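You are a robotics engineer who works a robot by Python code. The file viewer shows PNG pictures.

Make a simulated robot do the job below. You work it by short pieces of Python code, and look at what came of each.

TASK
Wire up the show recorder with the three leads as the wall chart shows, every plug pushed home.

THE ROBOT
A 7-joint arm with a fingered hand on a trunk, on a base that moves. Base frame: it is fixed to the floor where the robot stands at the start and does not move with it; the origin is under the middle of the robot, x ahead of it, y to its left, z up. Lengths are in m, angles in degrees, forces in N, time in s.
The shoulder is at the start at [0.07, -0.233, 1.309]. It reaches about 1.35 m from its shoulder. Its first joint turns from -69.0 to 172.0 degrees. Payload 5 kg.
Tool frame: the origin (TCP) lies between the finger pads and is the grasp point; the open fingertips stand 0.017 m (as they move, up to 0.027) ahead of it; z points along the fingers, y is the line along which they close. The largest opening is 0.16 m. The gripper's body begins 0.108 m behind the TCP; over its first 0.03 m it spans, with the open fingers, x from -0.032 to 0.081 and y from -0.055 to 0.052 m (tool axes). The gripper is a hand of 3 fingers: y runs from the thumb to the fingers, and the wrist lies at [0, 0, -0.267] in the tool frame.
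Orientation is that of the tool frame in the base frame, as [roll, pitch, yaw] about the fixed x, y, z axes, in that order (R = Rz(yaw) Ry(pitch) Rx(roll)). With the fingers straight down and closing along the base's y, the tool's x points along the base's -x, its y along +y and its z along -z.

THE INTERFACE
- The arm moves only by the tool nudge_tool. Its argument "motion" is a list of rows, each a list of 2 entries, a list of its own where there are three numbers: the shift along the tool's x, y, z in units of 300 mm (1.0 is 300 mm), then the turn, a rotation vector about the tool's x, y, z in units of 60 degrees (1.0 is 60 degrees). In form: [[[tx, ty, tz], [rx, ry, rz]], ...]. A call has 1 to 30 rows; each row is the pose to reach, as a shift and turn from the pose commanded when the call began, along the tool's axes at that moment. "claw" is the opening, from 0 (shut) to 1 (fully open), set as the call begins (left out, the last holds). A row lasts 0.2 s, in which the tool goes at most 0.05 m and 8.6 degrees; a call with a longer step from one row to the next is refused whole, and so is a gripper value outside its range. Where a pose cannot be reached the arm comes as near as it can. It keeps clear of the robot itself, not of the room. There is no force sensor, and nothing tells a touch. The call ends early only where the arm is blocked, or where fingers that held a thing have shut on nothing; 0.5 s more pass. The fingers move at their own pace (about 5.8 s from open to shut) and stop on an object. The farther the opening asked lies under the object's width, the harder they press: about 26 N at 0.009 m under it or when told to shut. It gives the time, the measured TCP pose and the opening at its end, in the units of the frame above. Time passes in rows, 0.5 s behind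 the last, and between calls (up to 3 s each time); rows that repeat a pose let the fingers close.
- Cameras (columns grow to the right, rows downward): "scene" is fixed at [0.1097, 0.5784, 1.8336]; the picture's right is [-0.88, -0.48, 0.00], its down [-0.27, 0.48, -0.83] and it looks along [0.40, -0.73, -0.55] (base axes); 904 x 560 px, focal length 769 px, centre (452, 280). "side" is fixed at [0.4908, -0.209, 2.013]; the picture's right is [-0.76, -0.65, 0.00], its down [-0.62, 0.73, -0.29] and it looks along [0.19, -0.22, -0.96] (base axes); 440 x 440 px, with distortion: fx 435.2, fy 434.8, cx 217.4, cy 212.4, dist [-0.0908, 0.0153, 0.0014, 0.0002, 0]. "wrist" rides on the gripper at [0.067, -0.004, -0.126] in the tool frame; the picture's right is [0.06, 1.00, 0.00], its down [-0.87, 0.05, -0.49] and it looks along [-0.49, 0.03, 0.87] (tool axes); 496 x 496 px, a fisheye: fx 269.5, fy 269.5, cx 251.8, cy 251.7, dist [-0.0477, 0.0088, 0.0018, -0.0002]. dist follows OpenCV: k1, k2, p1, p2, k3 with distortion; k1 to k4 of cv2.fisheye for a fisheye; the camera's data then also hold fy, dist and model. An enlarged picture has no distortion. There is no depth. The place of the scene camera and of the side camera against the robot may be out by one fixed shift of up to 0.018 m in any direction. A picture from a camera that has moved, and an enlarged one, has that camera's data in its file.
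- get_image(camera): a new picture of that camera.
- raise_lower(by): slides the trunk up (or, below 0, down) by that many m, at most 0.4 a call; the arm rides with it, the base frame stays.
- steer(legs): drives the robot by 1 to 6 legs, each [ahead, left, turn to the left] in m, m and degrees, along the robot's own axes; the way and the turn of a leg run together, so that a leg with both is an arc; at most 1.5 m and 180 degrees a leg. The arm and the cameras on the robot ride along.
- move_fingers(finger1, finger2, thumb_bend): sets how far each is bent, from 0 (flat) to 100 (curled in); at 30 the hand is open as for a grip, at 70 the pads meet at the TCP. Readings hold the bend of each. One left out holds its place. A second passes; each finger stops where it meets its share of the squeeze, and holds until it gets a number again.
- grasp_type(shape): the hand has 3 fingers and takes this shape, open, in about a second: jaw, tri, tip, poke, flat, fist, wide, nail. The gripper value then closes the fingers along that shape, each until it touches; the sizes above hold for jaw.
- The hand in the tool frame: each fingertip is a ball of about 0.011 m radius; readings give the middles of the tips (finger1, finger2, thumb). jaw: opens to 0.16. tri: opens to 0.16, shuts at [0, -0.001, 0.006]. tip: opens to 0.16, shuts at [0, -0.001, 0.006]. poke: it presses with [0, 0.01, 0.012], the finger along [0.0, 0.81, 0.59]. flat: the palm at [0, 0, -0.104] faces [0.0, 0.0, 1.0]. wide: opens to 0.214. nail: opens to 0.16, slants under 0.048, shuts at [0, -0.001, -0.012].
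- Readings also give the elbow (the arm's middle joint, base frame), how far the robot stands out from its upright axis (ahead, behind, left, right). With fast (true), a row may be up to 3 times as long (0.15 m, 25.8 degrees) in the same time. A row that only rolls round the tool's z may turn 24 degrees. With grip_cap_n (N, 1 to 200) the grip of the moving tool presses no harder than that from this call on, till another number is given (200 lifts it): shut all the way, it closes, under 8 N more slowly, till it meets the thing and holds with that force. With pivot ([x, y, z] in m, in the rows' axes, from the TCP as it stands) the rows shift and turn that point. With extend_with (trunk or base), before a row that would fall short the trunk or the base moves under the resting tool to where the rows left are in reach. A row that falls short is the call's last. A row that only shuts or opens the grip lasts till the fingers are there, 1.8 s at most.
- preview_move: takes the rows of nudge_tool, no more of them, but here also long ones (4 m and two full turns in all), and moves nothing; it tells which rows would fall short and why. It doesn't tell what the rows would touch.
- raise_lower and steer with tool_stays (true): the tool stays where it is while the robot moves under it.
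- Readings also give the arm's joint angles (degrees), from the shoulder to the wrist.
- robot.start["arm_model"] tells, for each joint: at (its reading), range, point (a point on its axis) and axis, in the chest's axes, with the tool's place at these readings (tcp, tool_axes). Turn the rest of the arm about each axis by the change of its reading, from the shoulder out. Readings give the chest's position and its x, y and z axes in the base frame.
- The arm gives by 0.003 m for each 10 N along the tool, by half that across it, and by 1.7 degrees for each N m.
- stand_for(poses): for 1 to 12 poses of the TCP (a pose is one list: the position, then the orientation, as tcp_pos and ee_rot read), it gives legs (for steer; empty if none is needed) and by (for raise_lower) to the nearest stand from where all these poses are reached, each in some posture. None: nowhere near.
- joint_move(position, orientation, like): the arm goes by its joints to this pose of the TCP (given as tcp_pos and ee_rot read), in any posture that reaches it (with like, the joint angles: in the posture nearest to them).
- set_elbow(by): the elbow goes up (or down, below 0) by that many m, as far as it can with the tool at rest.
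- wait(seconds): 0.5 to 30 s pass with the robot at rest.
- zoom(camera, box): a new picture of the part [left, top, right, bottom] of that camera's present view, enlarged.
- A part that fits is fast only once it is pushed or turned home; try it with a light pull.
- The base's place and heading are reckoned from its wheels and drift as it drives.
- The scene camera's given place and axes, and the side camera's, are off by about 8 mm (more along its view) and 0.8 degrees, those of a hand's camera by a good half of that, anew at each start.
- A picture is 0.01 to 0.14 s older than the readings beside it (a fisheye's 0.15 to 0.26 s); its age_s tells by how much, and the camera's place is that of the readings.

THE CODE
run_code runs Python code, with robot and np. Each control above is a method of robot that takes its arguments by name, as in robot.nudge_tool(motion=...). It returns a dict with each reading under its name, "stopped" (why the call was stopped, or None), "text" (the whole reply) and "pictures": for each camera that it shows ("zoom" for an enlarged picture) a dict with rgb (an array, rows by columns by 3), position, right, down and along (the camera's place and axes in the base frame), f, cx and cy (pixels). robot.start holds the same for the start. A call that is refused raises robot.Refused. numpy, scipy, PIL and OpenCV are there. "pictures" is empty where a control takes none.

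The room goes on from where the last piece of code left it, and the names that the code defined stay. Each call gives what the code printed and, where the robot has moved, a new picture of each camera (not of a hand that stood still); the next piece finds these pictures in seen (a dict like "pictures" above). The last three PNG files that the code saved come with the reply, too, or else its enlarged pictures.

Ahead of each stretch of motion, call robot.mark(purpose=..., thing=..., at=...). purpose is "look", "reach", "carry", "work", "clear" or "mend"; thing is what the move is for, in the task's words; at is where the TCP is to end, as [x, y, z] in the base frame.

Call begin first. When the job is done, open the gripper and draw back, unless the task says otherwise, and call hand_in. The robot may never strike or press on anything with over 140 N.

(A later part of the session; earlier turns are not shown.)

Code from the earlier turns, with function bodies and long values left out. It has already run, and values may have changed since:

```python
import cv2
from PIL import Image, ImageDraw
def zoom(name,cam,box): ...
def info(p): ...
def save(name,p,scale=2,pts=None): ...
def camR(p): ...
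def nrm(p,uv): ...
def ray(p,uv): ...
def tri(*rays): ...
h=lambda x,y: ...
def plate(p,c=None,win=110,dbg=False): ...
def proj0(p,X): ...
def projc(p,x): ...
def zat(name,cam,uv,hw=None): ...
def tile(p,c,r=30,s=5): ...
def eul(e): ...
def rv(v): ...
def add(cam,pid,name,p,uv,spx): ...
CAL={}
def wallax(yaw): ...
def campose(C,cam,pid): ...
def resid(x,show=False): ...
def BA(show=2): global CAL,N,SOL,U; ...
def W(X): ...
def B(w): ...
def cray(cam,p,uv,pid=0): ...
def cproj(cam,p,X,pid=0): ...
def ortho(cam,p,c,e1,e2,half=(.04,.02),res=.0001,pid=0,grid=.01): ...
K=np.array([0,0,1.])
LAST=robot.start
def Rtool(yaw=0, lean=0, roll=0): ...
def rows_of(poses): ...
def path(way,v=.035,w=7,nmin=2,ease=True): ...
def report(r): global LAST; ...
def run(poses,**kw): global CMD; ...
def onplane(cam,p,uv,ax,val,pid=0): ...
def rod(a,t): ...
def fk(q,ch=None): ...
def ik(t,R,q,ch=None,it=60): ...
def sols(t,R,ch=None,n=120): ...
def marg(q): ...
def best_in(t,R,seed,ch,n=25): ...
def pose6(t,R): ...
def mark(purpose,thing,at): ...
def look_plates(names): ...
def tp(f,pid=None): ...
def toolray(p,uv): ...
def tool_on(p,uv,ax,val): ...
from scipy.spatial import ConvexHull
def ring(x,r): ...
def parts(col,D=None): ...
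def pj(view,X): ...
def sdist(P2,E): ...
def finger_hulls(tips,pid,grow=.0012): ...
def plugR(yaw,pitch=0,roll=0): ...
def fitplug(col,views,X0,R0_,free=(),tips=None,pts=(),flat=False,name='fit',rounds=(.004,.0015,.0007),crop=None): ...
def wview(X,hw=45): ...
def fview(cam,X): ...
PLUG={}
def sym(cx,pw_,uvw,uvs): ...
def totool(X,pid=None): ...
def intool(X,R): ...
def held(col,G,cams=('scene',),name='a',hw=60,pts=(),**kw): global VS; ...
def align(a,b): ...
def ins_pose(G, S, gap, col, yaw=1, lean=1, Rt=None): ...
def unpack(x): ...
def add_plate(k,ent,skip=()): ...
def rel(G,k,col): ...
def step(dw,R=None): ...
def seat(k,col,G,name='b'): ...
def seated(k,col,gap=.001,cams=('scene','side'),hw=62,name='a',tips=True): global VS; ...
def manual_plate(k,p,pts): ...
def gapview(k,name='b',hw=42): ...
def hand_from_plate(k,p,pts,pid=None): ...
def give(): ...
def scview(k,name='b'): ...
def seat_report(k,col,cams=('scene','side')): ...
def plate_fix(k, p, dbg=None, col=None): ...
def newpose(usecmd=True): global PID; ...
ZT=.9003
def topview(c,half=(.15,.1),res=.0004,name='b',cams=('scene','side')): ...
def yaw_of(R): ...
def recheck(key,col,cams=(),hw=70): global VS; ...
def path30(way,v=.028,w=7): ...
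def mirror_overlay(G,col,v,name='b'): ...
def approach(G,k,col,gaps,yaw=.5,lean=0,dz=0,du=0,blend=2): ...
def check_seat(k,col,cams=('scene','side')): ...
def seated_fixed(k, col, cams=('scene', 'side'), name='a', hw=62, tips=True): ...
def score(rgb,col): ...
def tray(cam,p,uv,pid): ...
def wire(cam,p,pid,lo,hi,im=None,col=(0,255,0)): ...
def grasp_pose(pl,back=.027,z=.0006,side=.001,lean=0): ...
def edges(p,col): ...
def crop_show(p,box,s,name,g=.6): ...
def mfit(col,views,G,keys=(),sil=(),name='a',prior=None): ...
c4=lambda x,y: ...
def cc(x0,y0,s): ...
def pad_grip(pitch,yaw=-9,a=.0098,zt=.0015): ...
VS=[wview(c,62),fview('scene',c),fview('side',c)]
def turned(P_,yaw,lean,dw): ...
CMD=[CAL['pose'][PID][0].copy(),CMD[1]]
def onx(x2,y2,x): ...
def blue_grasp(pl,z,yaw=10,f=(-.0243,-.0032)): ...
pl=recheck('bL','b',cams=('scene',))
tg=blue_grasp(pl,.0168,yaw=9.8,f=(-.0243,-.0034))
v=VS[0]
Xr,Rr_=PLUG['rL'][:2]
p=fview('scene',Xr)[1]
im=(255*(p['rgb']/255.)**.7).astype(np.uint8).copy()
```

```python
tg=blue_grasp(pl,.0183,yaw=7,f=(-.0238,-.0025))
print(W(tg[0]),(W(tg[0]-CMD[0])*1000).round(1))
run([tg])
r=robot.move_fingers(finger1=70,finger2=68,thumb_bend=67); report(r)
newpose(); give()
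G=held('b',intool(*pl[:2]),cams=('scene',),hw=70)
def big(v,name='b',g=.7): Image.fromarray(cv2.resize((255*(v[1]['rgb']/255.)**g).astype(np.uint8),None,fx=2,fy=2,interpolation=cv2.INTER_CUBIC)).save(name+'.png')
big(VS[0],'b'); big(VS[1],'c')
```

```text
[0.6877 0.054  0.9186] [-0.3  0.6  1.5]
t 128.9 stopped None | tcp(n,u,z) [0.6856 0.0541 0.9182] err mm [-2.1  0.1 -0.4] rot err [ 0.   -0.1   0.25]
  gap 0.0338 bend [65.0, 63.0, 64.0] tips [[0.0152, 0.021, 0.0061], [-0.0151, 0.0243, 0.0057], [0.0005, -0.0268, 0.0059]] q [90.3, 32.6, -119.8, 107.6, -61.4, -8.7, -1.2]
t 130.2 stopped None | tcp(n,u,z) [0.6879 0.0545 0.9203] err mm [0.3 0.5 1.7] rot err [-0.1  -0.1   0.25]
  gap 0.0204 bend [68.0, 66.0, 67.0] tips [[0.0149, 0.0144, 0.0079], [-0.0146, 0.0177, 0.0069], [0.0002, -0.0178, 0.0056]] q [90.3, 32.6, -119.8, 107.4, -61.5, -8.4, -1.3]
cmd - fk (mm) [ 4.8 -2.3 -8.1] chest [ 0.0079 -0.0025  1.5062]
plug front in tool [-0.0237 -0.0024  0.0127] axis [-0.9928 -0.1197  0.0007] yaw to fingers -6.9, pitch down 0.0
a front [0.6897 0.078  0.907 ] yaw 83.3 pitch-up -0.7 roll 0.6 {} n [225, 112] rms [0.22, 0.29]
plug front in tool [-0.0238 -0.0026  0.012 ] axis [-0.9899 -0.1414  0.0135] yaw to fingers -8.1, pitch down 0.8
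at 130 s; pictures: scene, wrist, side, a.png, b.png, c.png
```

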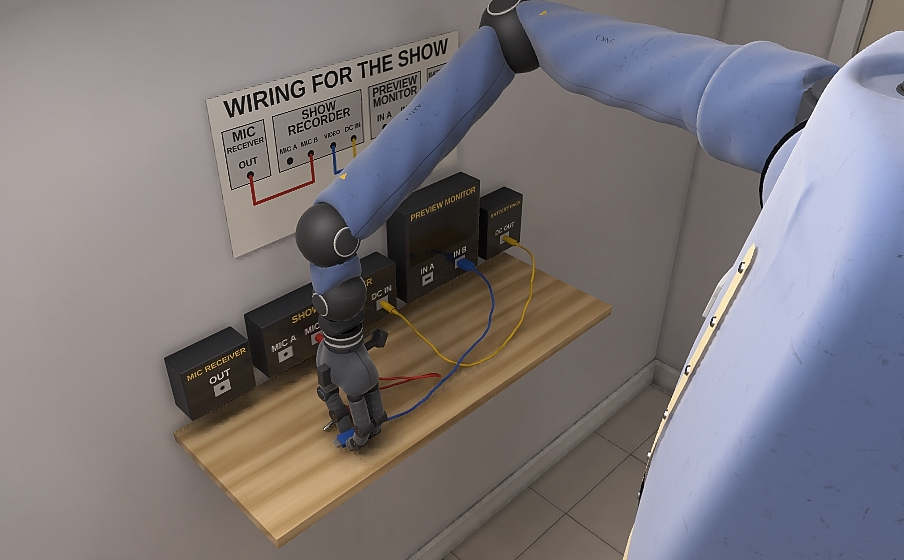

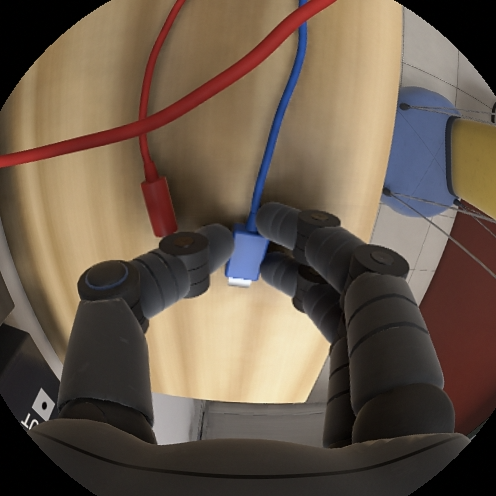

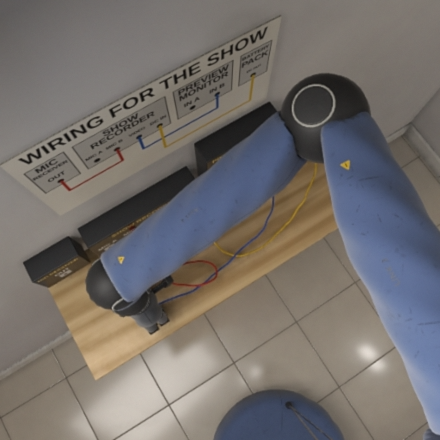

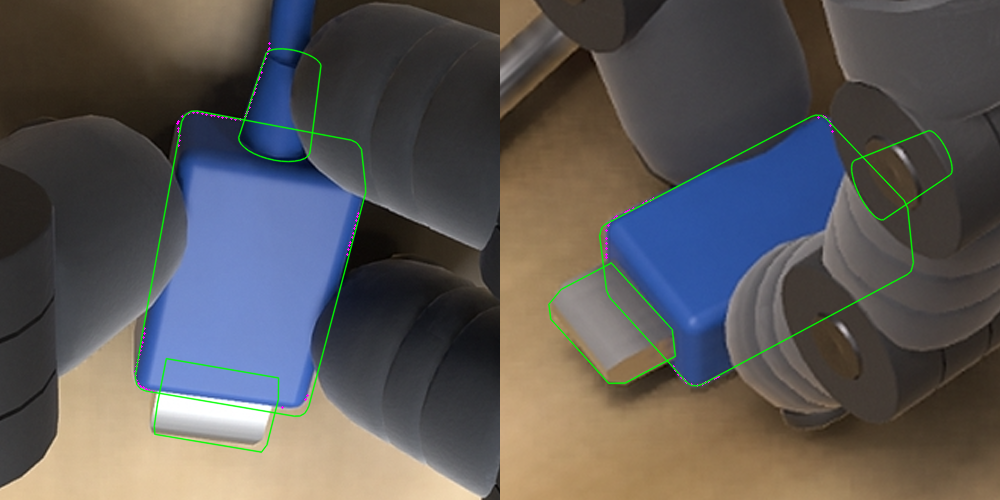

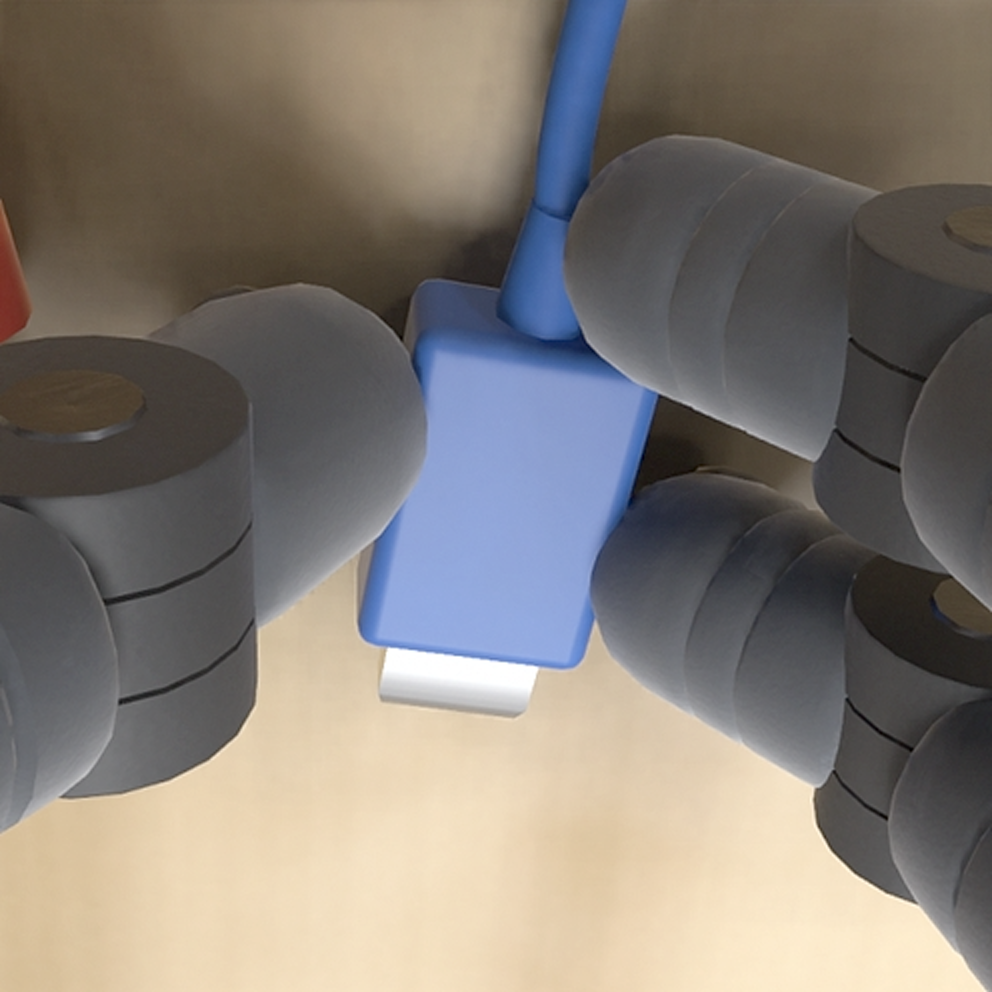

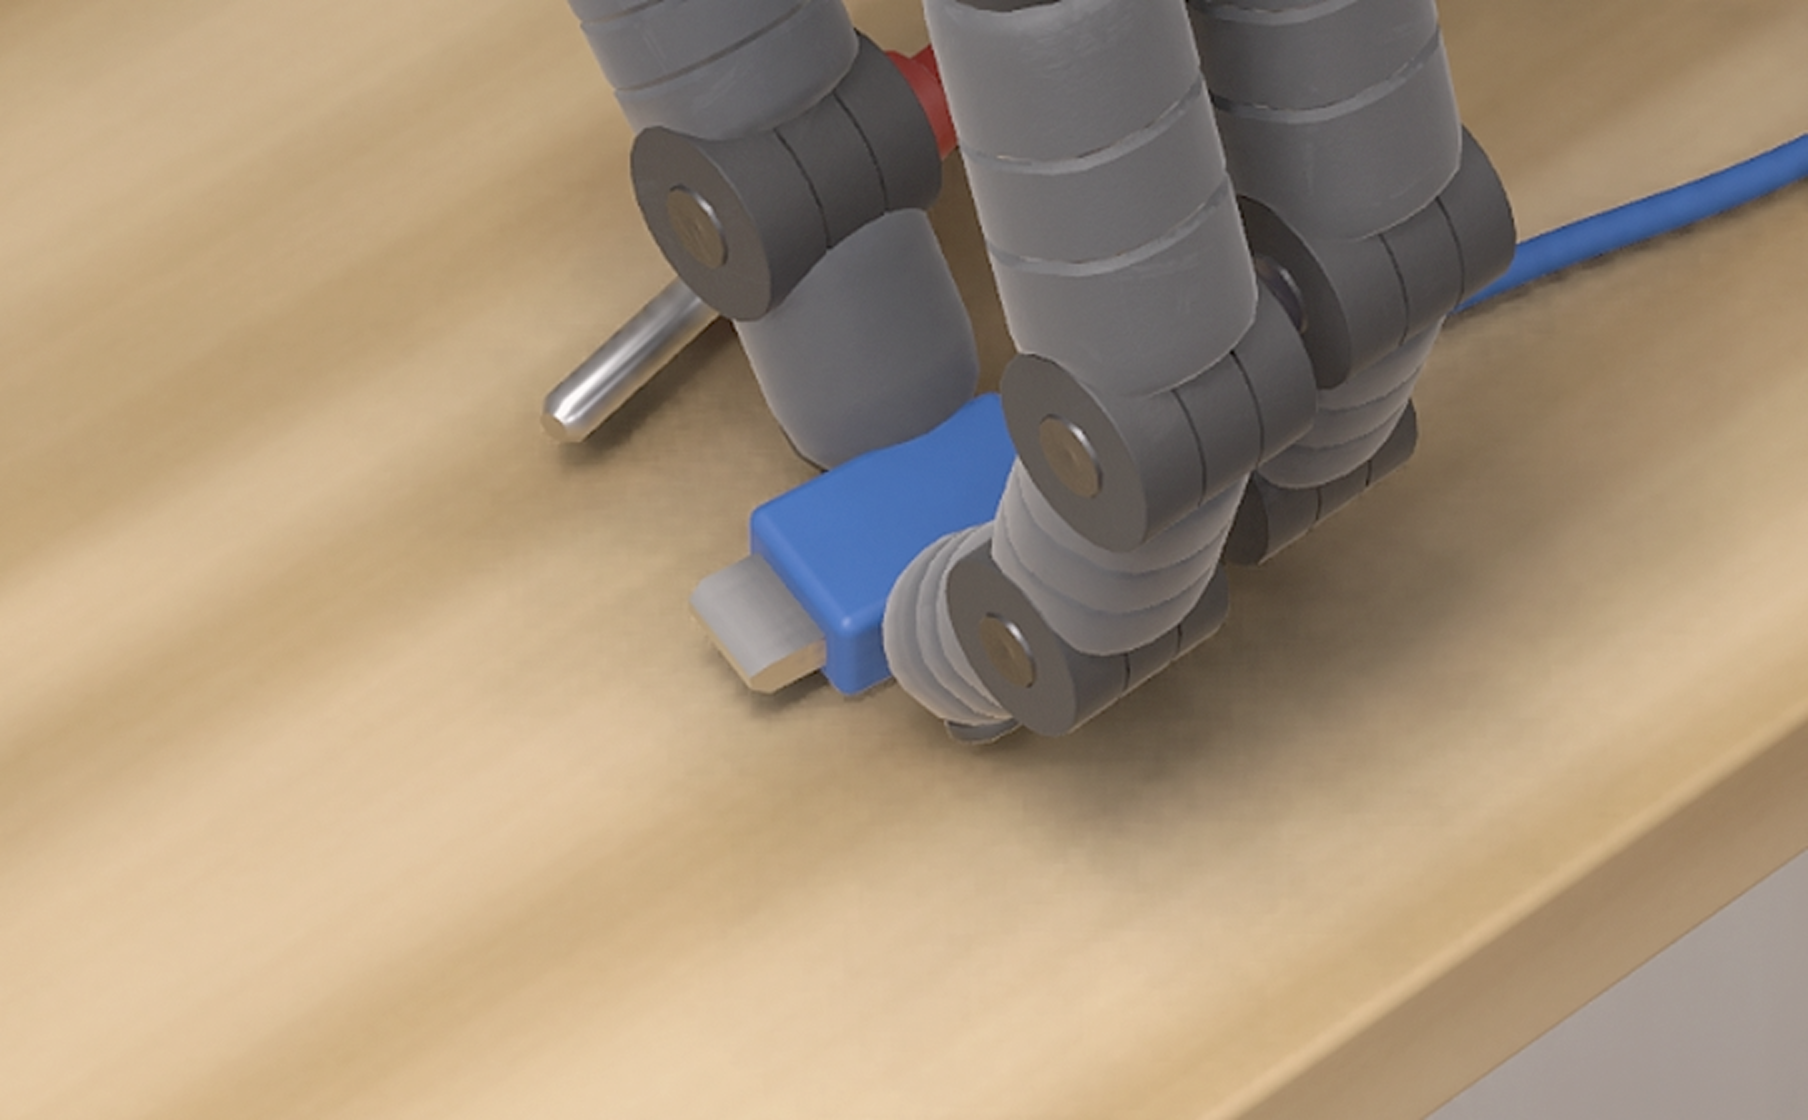

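```python
Gb0=G; VB1=VS[0]
S=CAL['pts']['VIDEO']
pre=ins_pose(G,S,.018,'b',yaw=0,lean=0); print(W(pre[0]))
mark('carry','blue lead plug to VIDEO',ins_pose(G,S,0,'b',yaw=0,lean=0)[0])
run([step([0,0,3]),step([0,-1,9]),step([-3,-4,16]),step([-8,-8,20])]); newpose()
G=held('b',G,cams=('scene',),hw=70)
big(VS[0],'b'); big(VS[1],'c')
```

```text
[ 0.81   -0.0852  0.9965]
t 131.5 stopped None | tcp(n,u,z) [0.6787 0.046  0.9376] err mm [-1.  0. -1.] rot err [-0.1  -0.1   0.25]
  gap 0.0162 bend [72.0, 70.0, 66.0] tips [[0.0151, 0.0048, 0.004], [-0.0151, 0.0105, 0.0049], [0.0002, -0.0219, 0.0059]] q [91.5, 33.8, -119.2, 110.0, -62.7, -8.4, -0.1]
a front [0.6814 0.0676 0.9263] yaw 73.9 pitch-up -1.1 roll 7.1 {} n [7, 0] rms [0.37, None]
plug front in tool [-0.0215 -0.0025  0.012 ] axis [-0.9537 -0.3     0.0202] yaw to fingers -17.5, pitch down 1.2
at 131 s; pictures: scene, wrist, side, a.png, b.png, c.png
```

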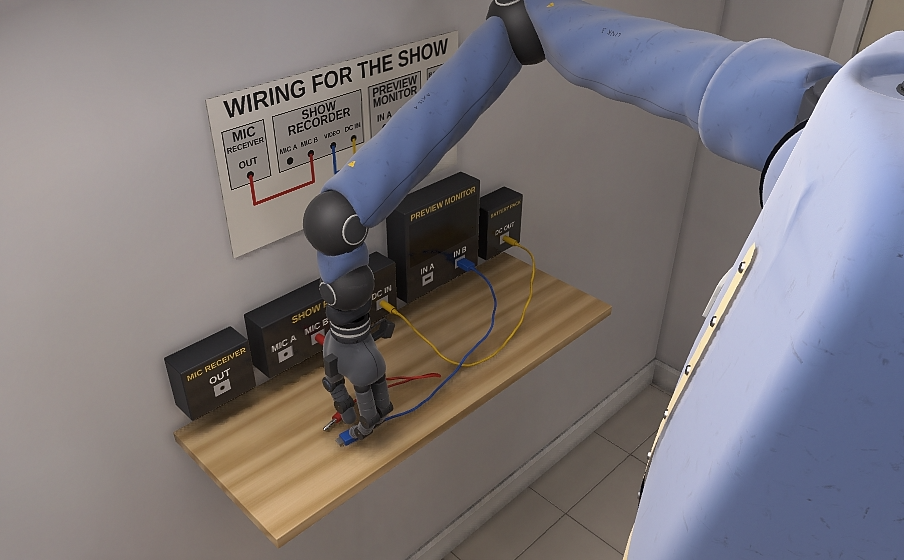

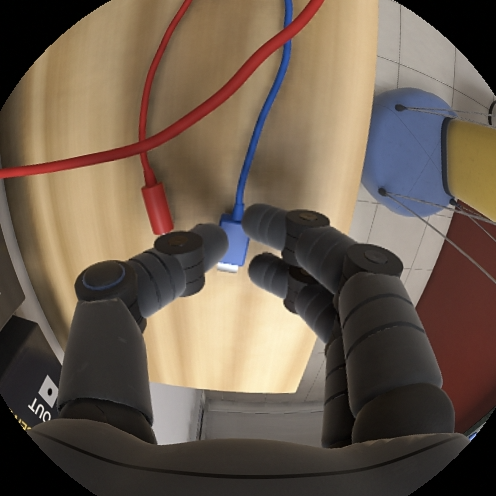

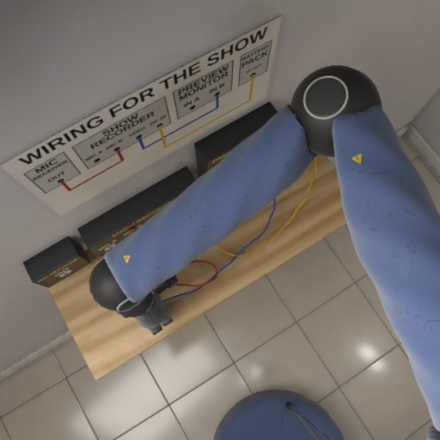

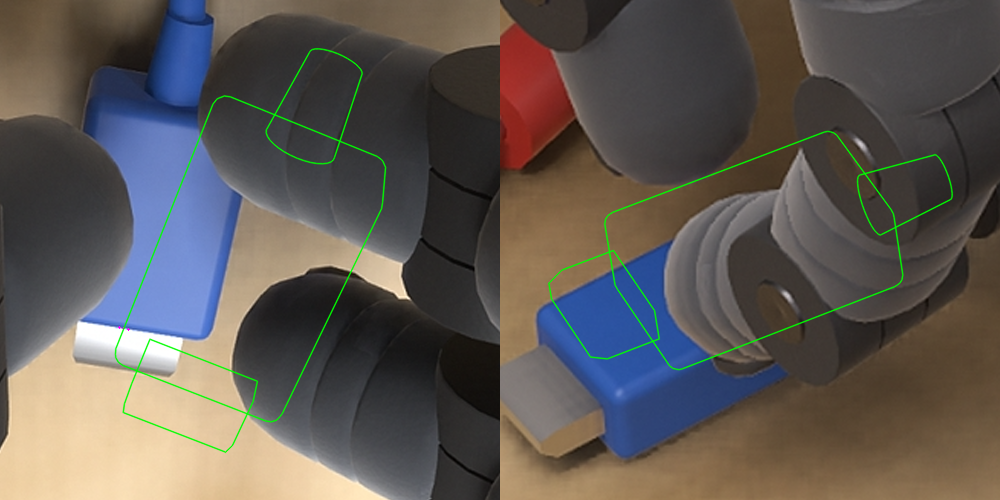

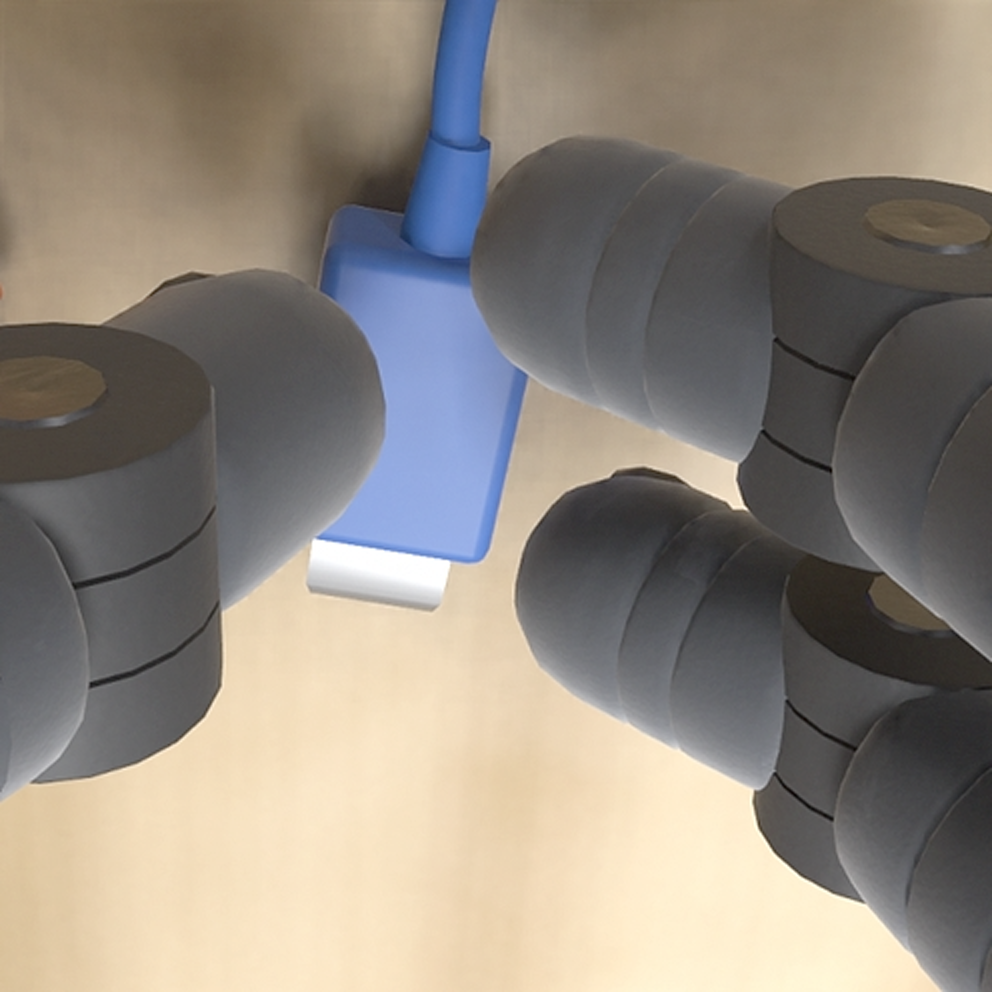

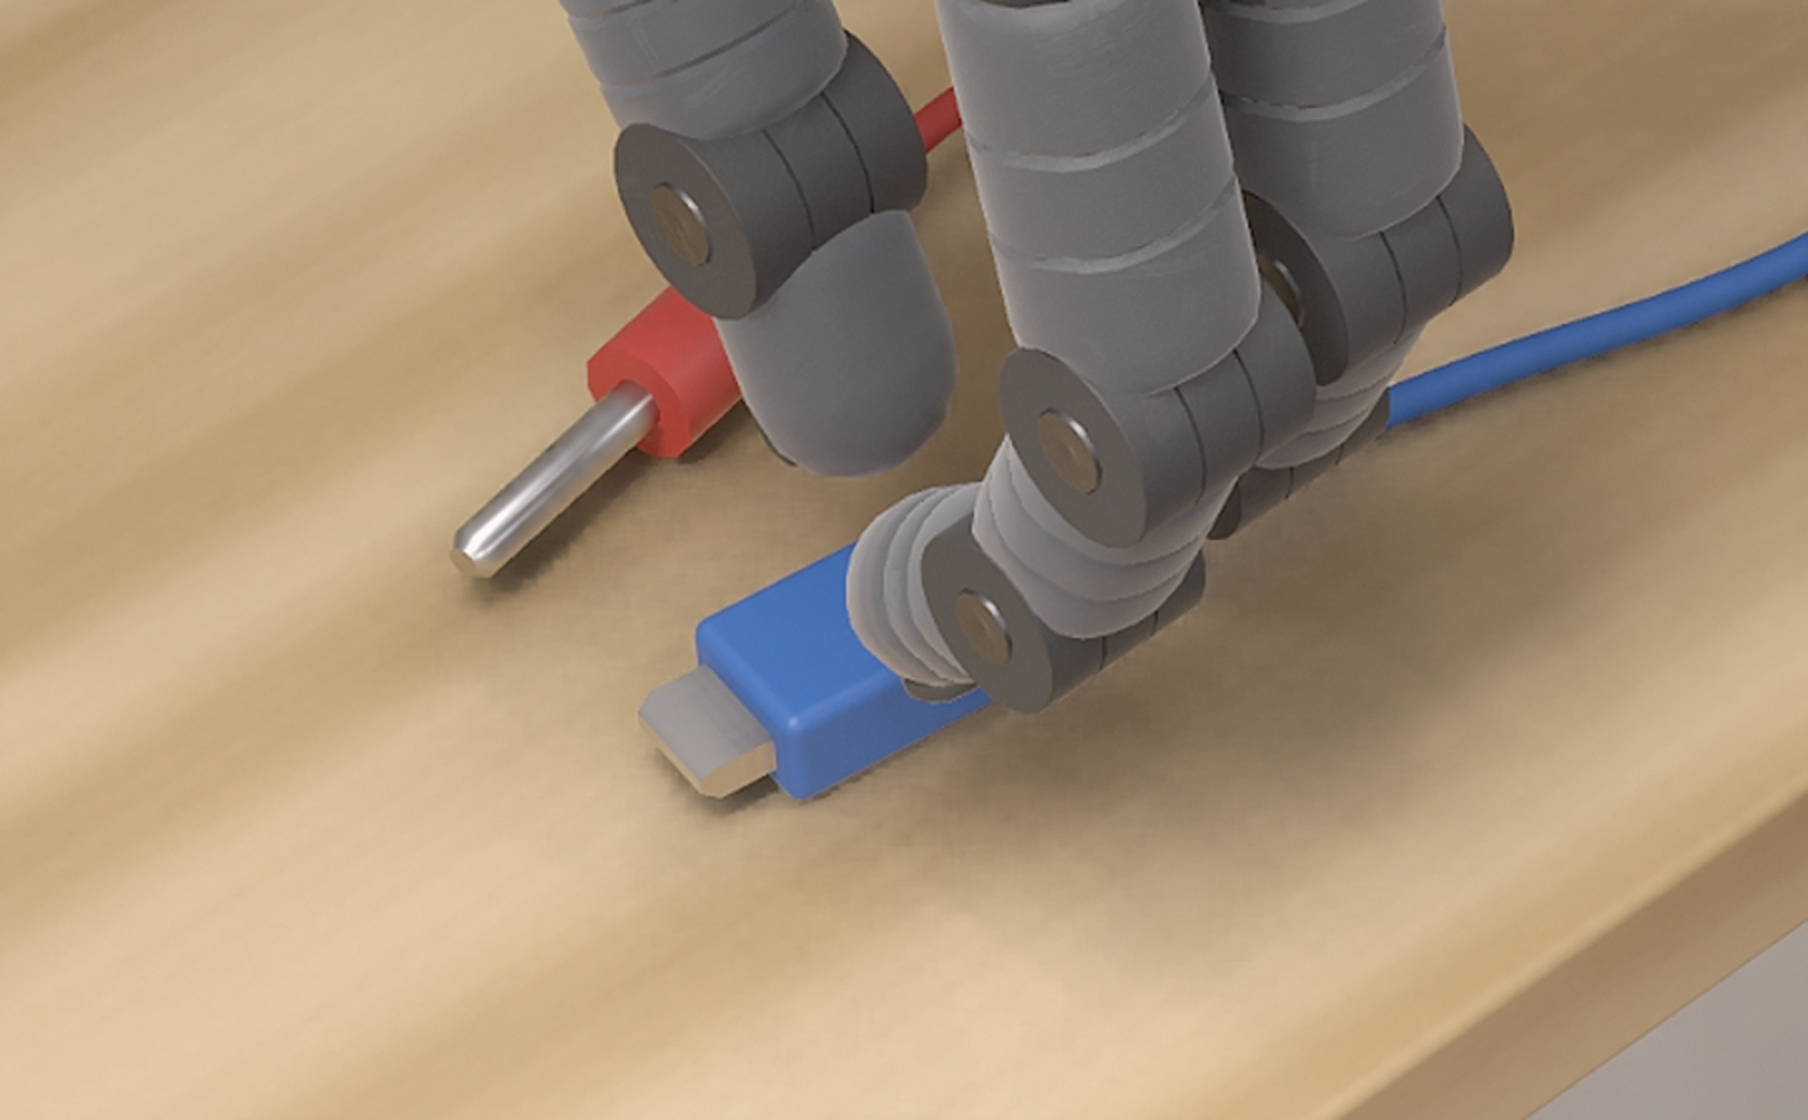

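```python
Xb,Rb_=PLUG['bL'][:2]; c=Xb-Rb_[:,0]*.014
VS=[wview(c,70),fview('scene',c)]
PLUG['bL']=fitplug('b',VS,Xb,Rb_,tips=LAST['fingertips'],flat=True,name='a',rounds=(.008,.004,.0015,.0007)); intool(*PLUG['bL'][:2]); give()
```

```text
a front [0.6907 0.0716 0.9063] yaw 82.7 pitch-up -0.0 roll 0.0 {} n [191, 227] rms [0.21, 0.14]
plug front in tool [-0.0253 -0.0119  0.032 ] axis [-0.9885 -0.1511  0.0007] yaw to fingers -8.7, pitch down 0.0
cmd - fk (mm) [ 5.3 -3.9 -6.8] chest [ 0.0081 -0.0028  1.5061]
at 131 s; pictures: a.png
```

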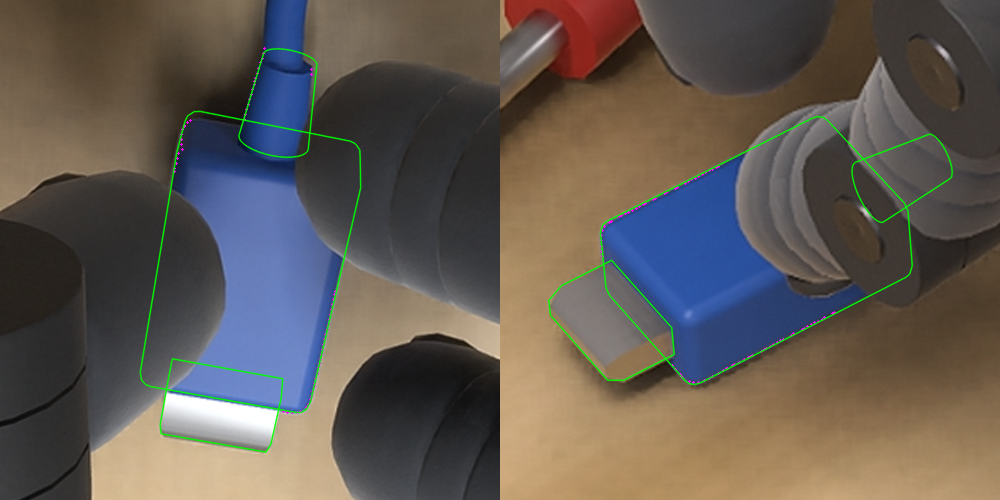

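```python
hov=blue_grasp(PLUG['bL'],.037,yaw=7,f=(-.026,-.003)); print(W(hov[0]))
mark('mend','blue lead, free plug',blue_grasp(PLUG['bL'],.0003,yaw=7,f=(-.026,-.003))[0]-N*.028)
run(path([hov],nmin=5),claw=.19); newpose(); print(LAST['shape'])
```

```text
[0.6876 0.0456 0.9373]
t 133.0 stopped None | tcp(n,u,z) [0.6873 0.0449 0.9361] err mm [-0.3 -0.8 -1.2] rot err [ 0.1  -0.   -0.27]
  gap 0.0298 bend [69.0, 69.0, 53.0] tips [[0.0147, 0.0249, -0.0119], [-0.0151, 0.0241, -0.0117], [0.0005, -0.0266, -0.0132]] q [91.4, 33.9, -119.1, 109.0, -62.9, -8.1, 0.5]
nail
at 133 s; pictures: scene, wrist, side
```

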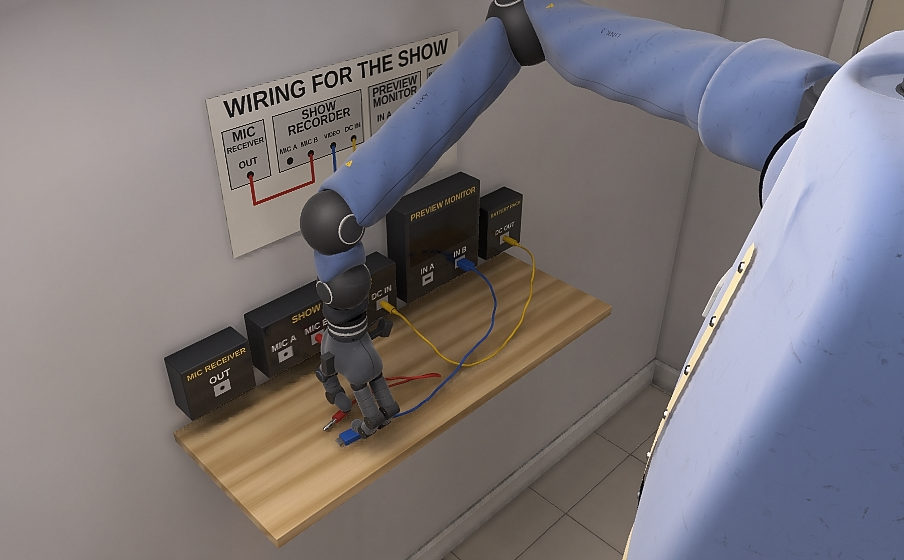

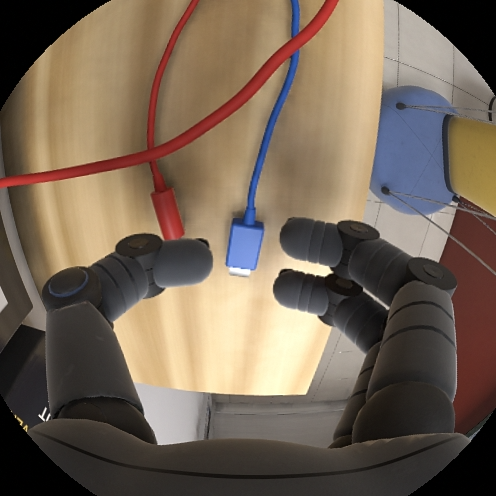

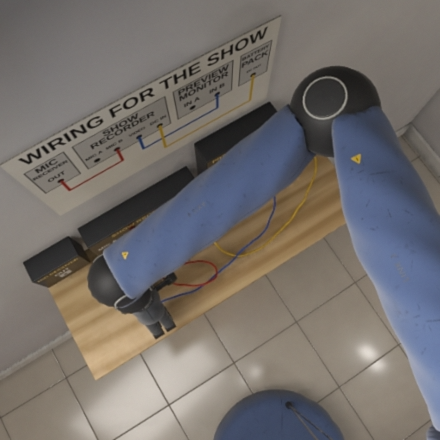

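```python
R_=CMD[1]
way=[(B(np.array([.6855,.048,ZT+.016])),R_),(B(np.array([.6815,.048,ZT+.0085])),R_),(B(np.array([.671,.048,ZT+.0055])),R_),(B(np.array([.660,.048,ZT+.003])),R_)]
run(path(way,v=.008)); newpose(); give()
Xb,Rb_=PLUG['bL'][:2]; Xb=Xb-N*.024; c=Xb-Rb_[:,0]*.014
VS=[wview(c,70),fview('scene',c)]
pl=fitplug('b',VS,Xb,Rb_,tips=LAST['fingertips'],flat=True,name='a',rounds=(.008,.004,.0015,.0007)); intool(*pl[:2]); big(VS[1],'c')
```

```text
t 134.9 stopped None | tcp(n,u,z) [0.6589 0.0476 0.903 ] err mm [-1.1 -0.4 -0.3] rot err [ 0.1   0.1  -0.27]
  gap 0.0293 bend [67.0, 68.0, 53.0] tips [[0.015, 0.0258, -0.0109], [-0.0148, 0.026, -0.0115], [0.0003, -0.0274, -0.0129]] q [88.3, 32.8, -120.1, 109.7, -61.2, -11.7, 1.9]
cmd - fk (mm) [ 5.3 -2.  -3.5] chest [ 0.0082 -0.0034  1.5091]
a front [0.6663 0.0731 0.9061] yaw 88.9 pitch-up -0.0 roll 0.0 {} n [500, 249] rms [0.24, 0.29]
plug front in tool [-0.0252 -0.0066 -0.0029] axis [-0.9999 -0.0155 -0.0008] yaw to fingers -0.9, pitch down -0.0
at 135 s; pictures: scene, wrist, side, a.png, c.png
```

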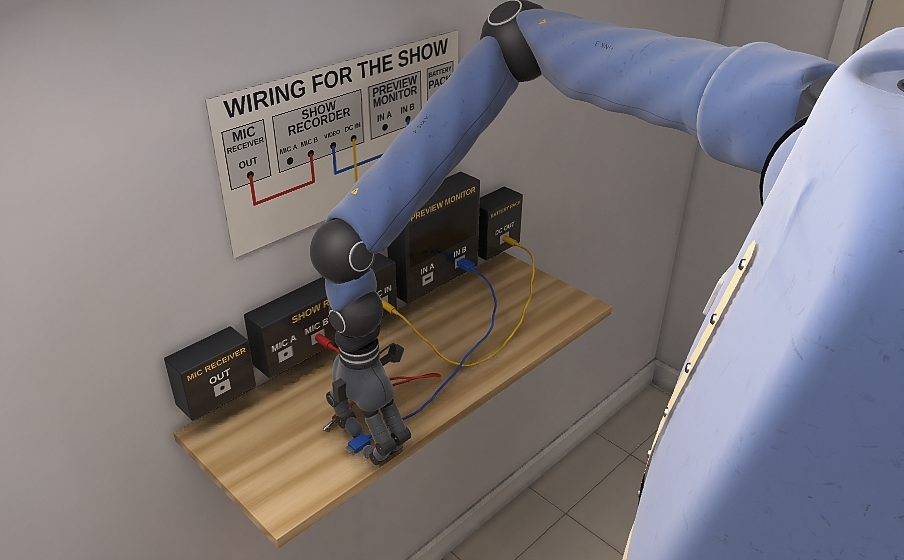

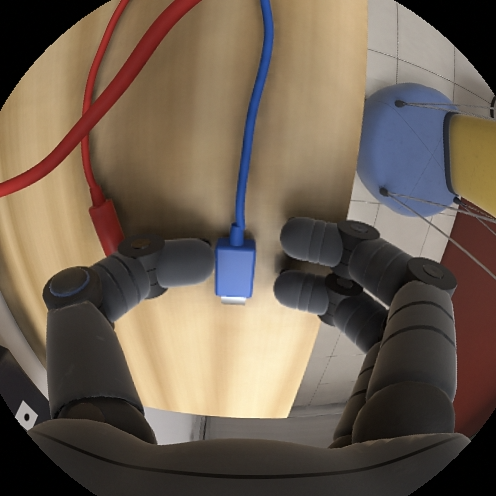

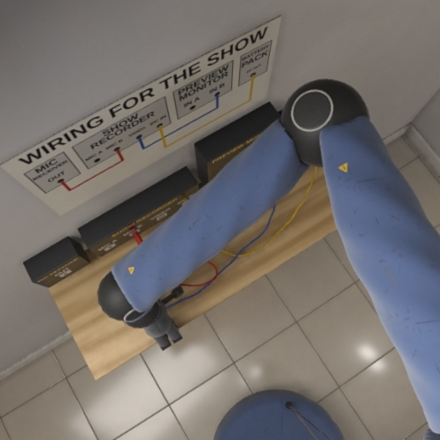

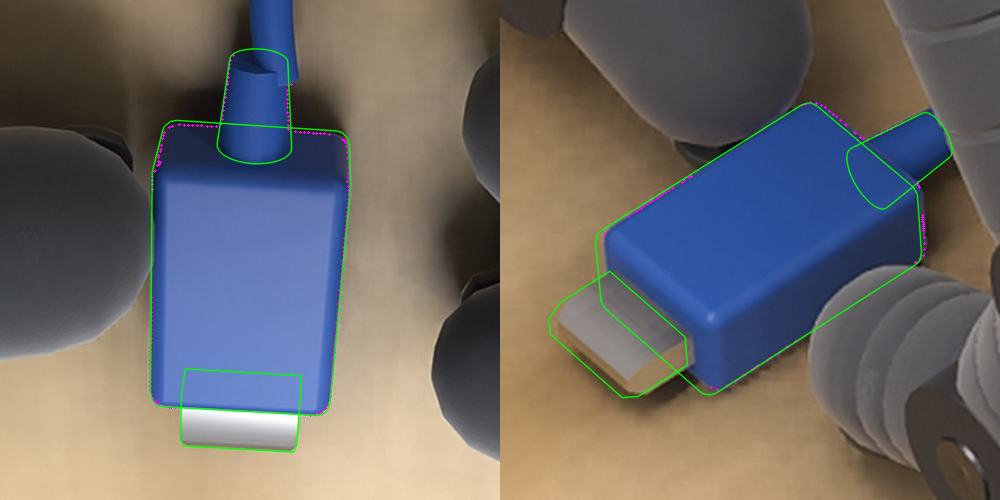

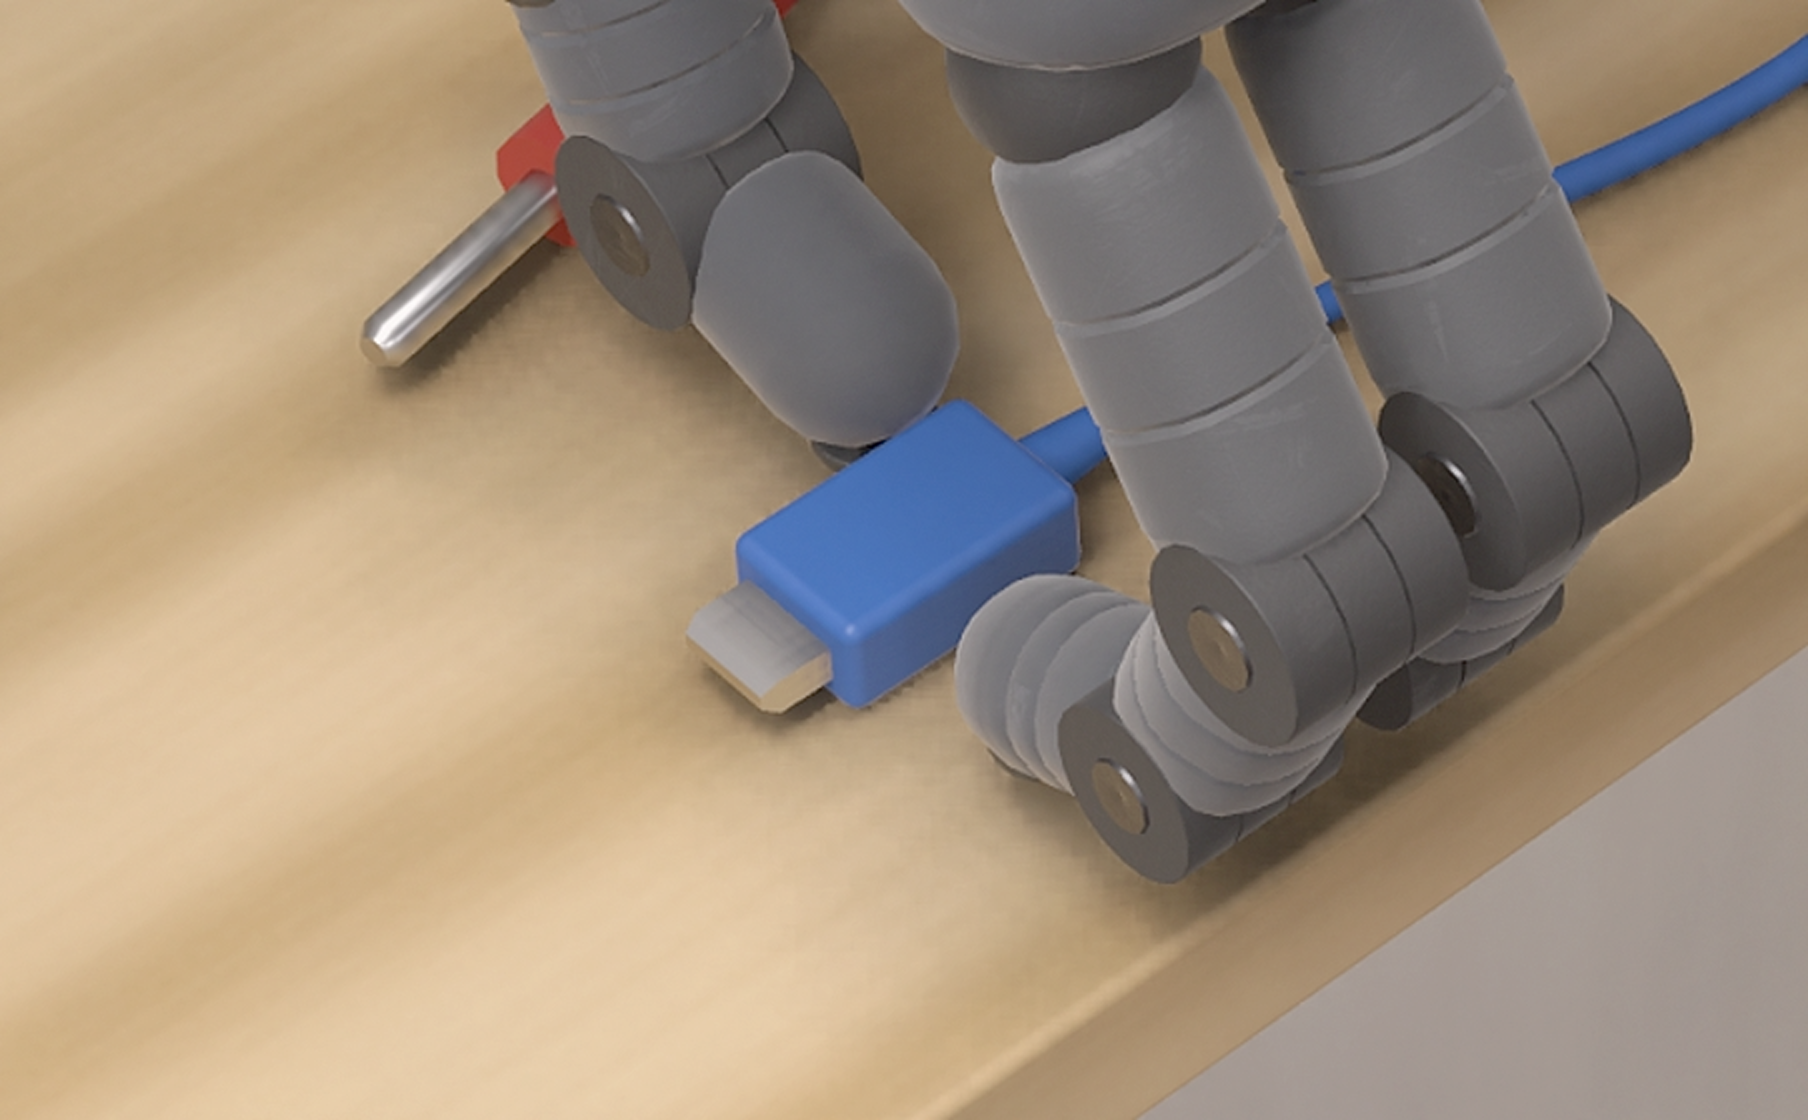

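```python
PLUG['bL']=pl
tg=blue_grasp(pl,-.0003,yaw=7,f=(-.0253,-.0036)); print(W(tg[0]),(W(tg[0]-CMD[0])*1000).round(1))
run([(tg[0]+K*.0025,tg[1]),tg]); newpose(); give()
pl=recheck('bL','b',cams=('scene',)); big(VS[1],'c'); big(VS[0],'b')
```

```text
[0.6654 0.0476 0.9   ] [ 5.4 -0.4 -3.3]
t 135.6 stopped None | tcp(n,u,z) [0.6652 0.0469 0.9002] err mm [-0.2 -0.7  0.2] rot err [-0.1   0.1  -0.22]
  gap 0.0293 bend [67.0, 68.0, 53.0] tips [[0.015, 0.0258, -0.0109], [-0.0148, 0.026, -0.0115], [0.0003, -0.0274, -0.0129]] q [88.5, 32.7, -120.6, 108.9, -60.5, -11.2, -4.9]
cmd - fk (mm) [ 4.7 -2.4 -4.5] chest [ 0.0084 -0.0034  1.5091]
expected plug front in tool [-0.0254 -0.0037 -0.006 ] axis [-0.9923 -0.1238 -0.0009] yaw to fingers -7.1, pitch down -0.1
a front [0.6651 0.0726 0.906 ] yaw 89.7 pitch-up 0.0 roll 0.0 {} n [518, 379] rms [0.27, 0.23]
plug front in tool [-0.0251 -0.0024 -0.006 ] axis [-0.9938 -0.1109 -0.001 ] yaw to fingers -6.4, pitch down -0.1
at 136 s; pictures: scene, wrist, side, a.png, c.png, b.png
```

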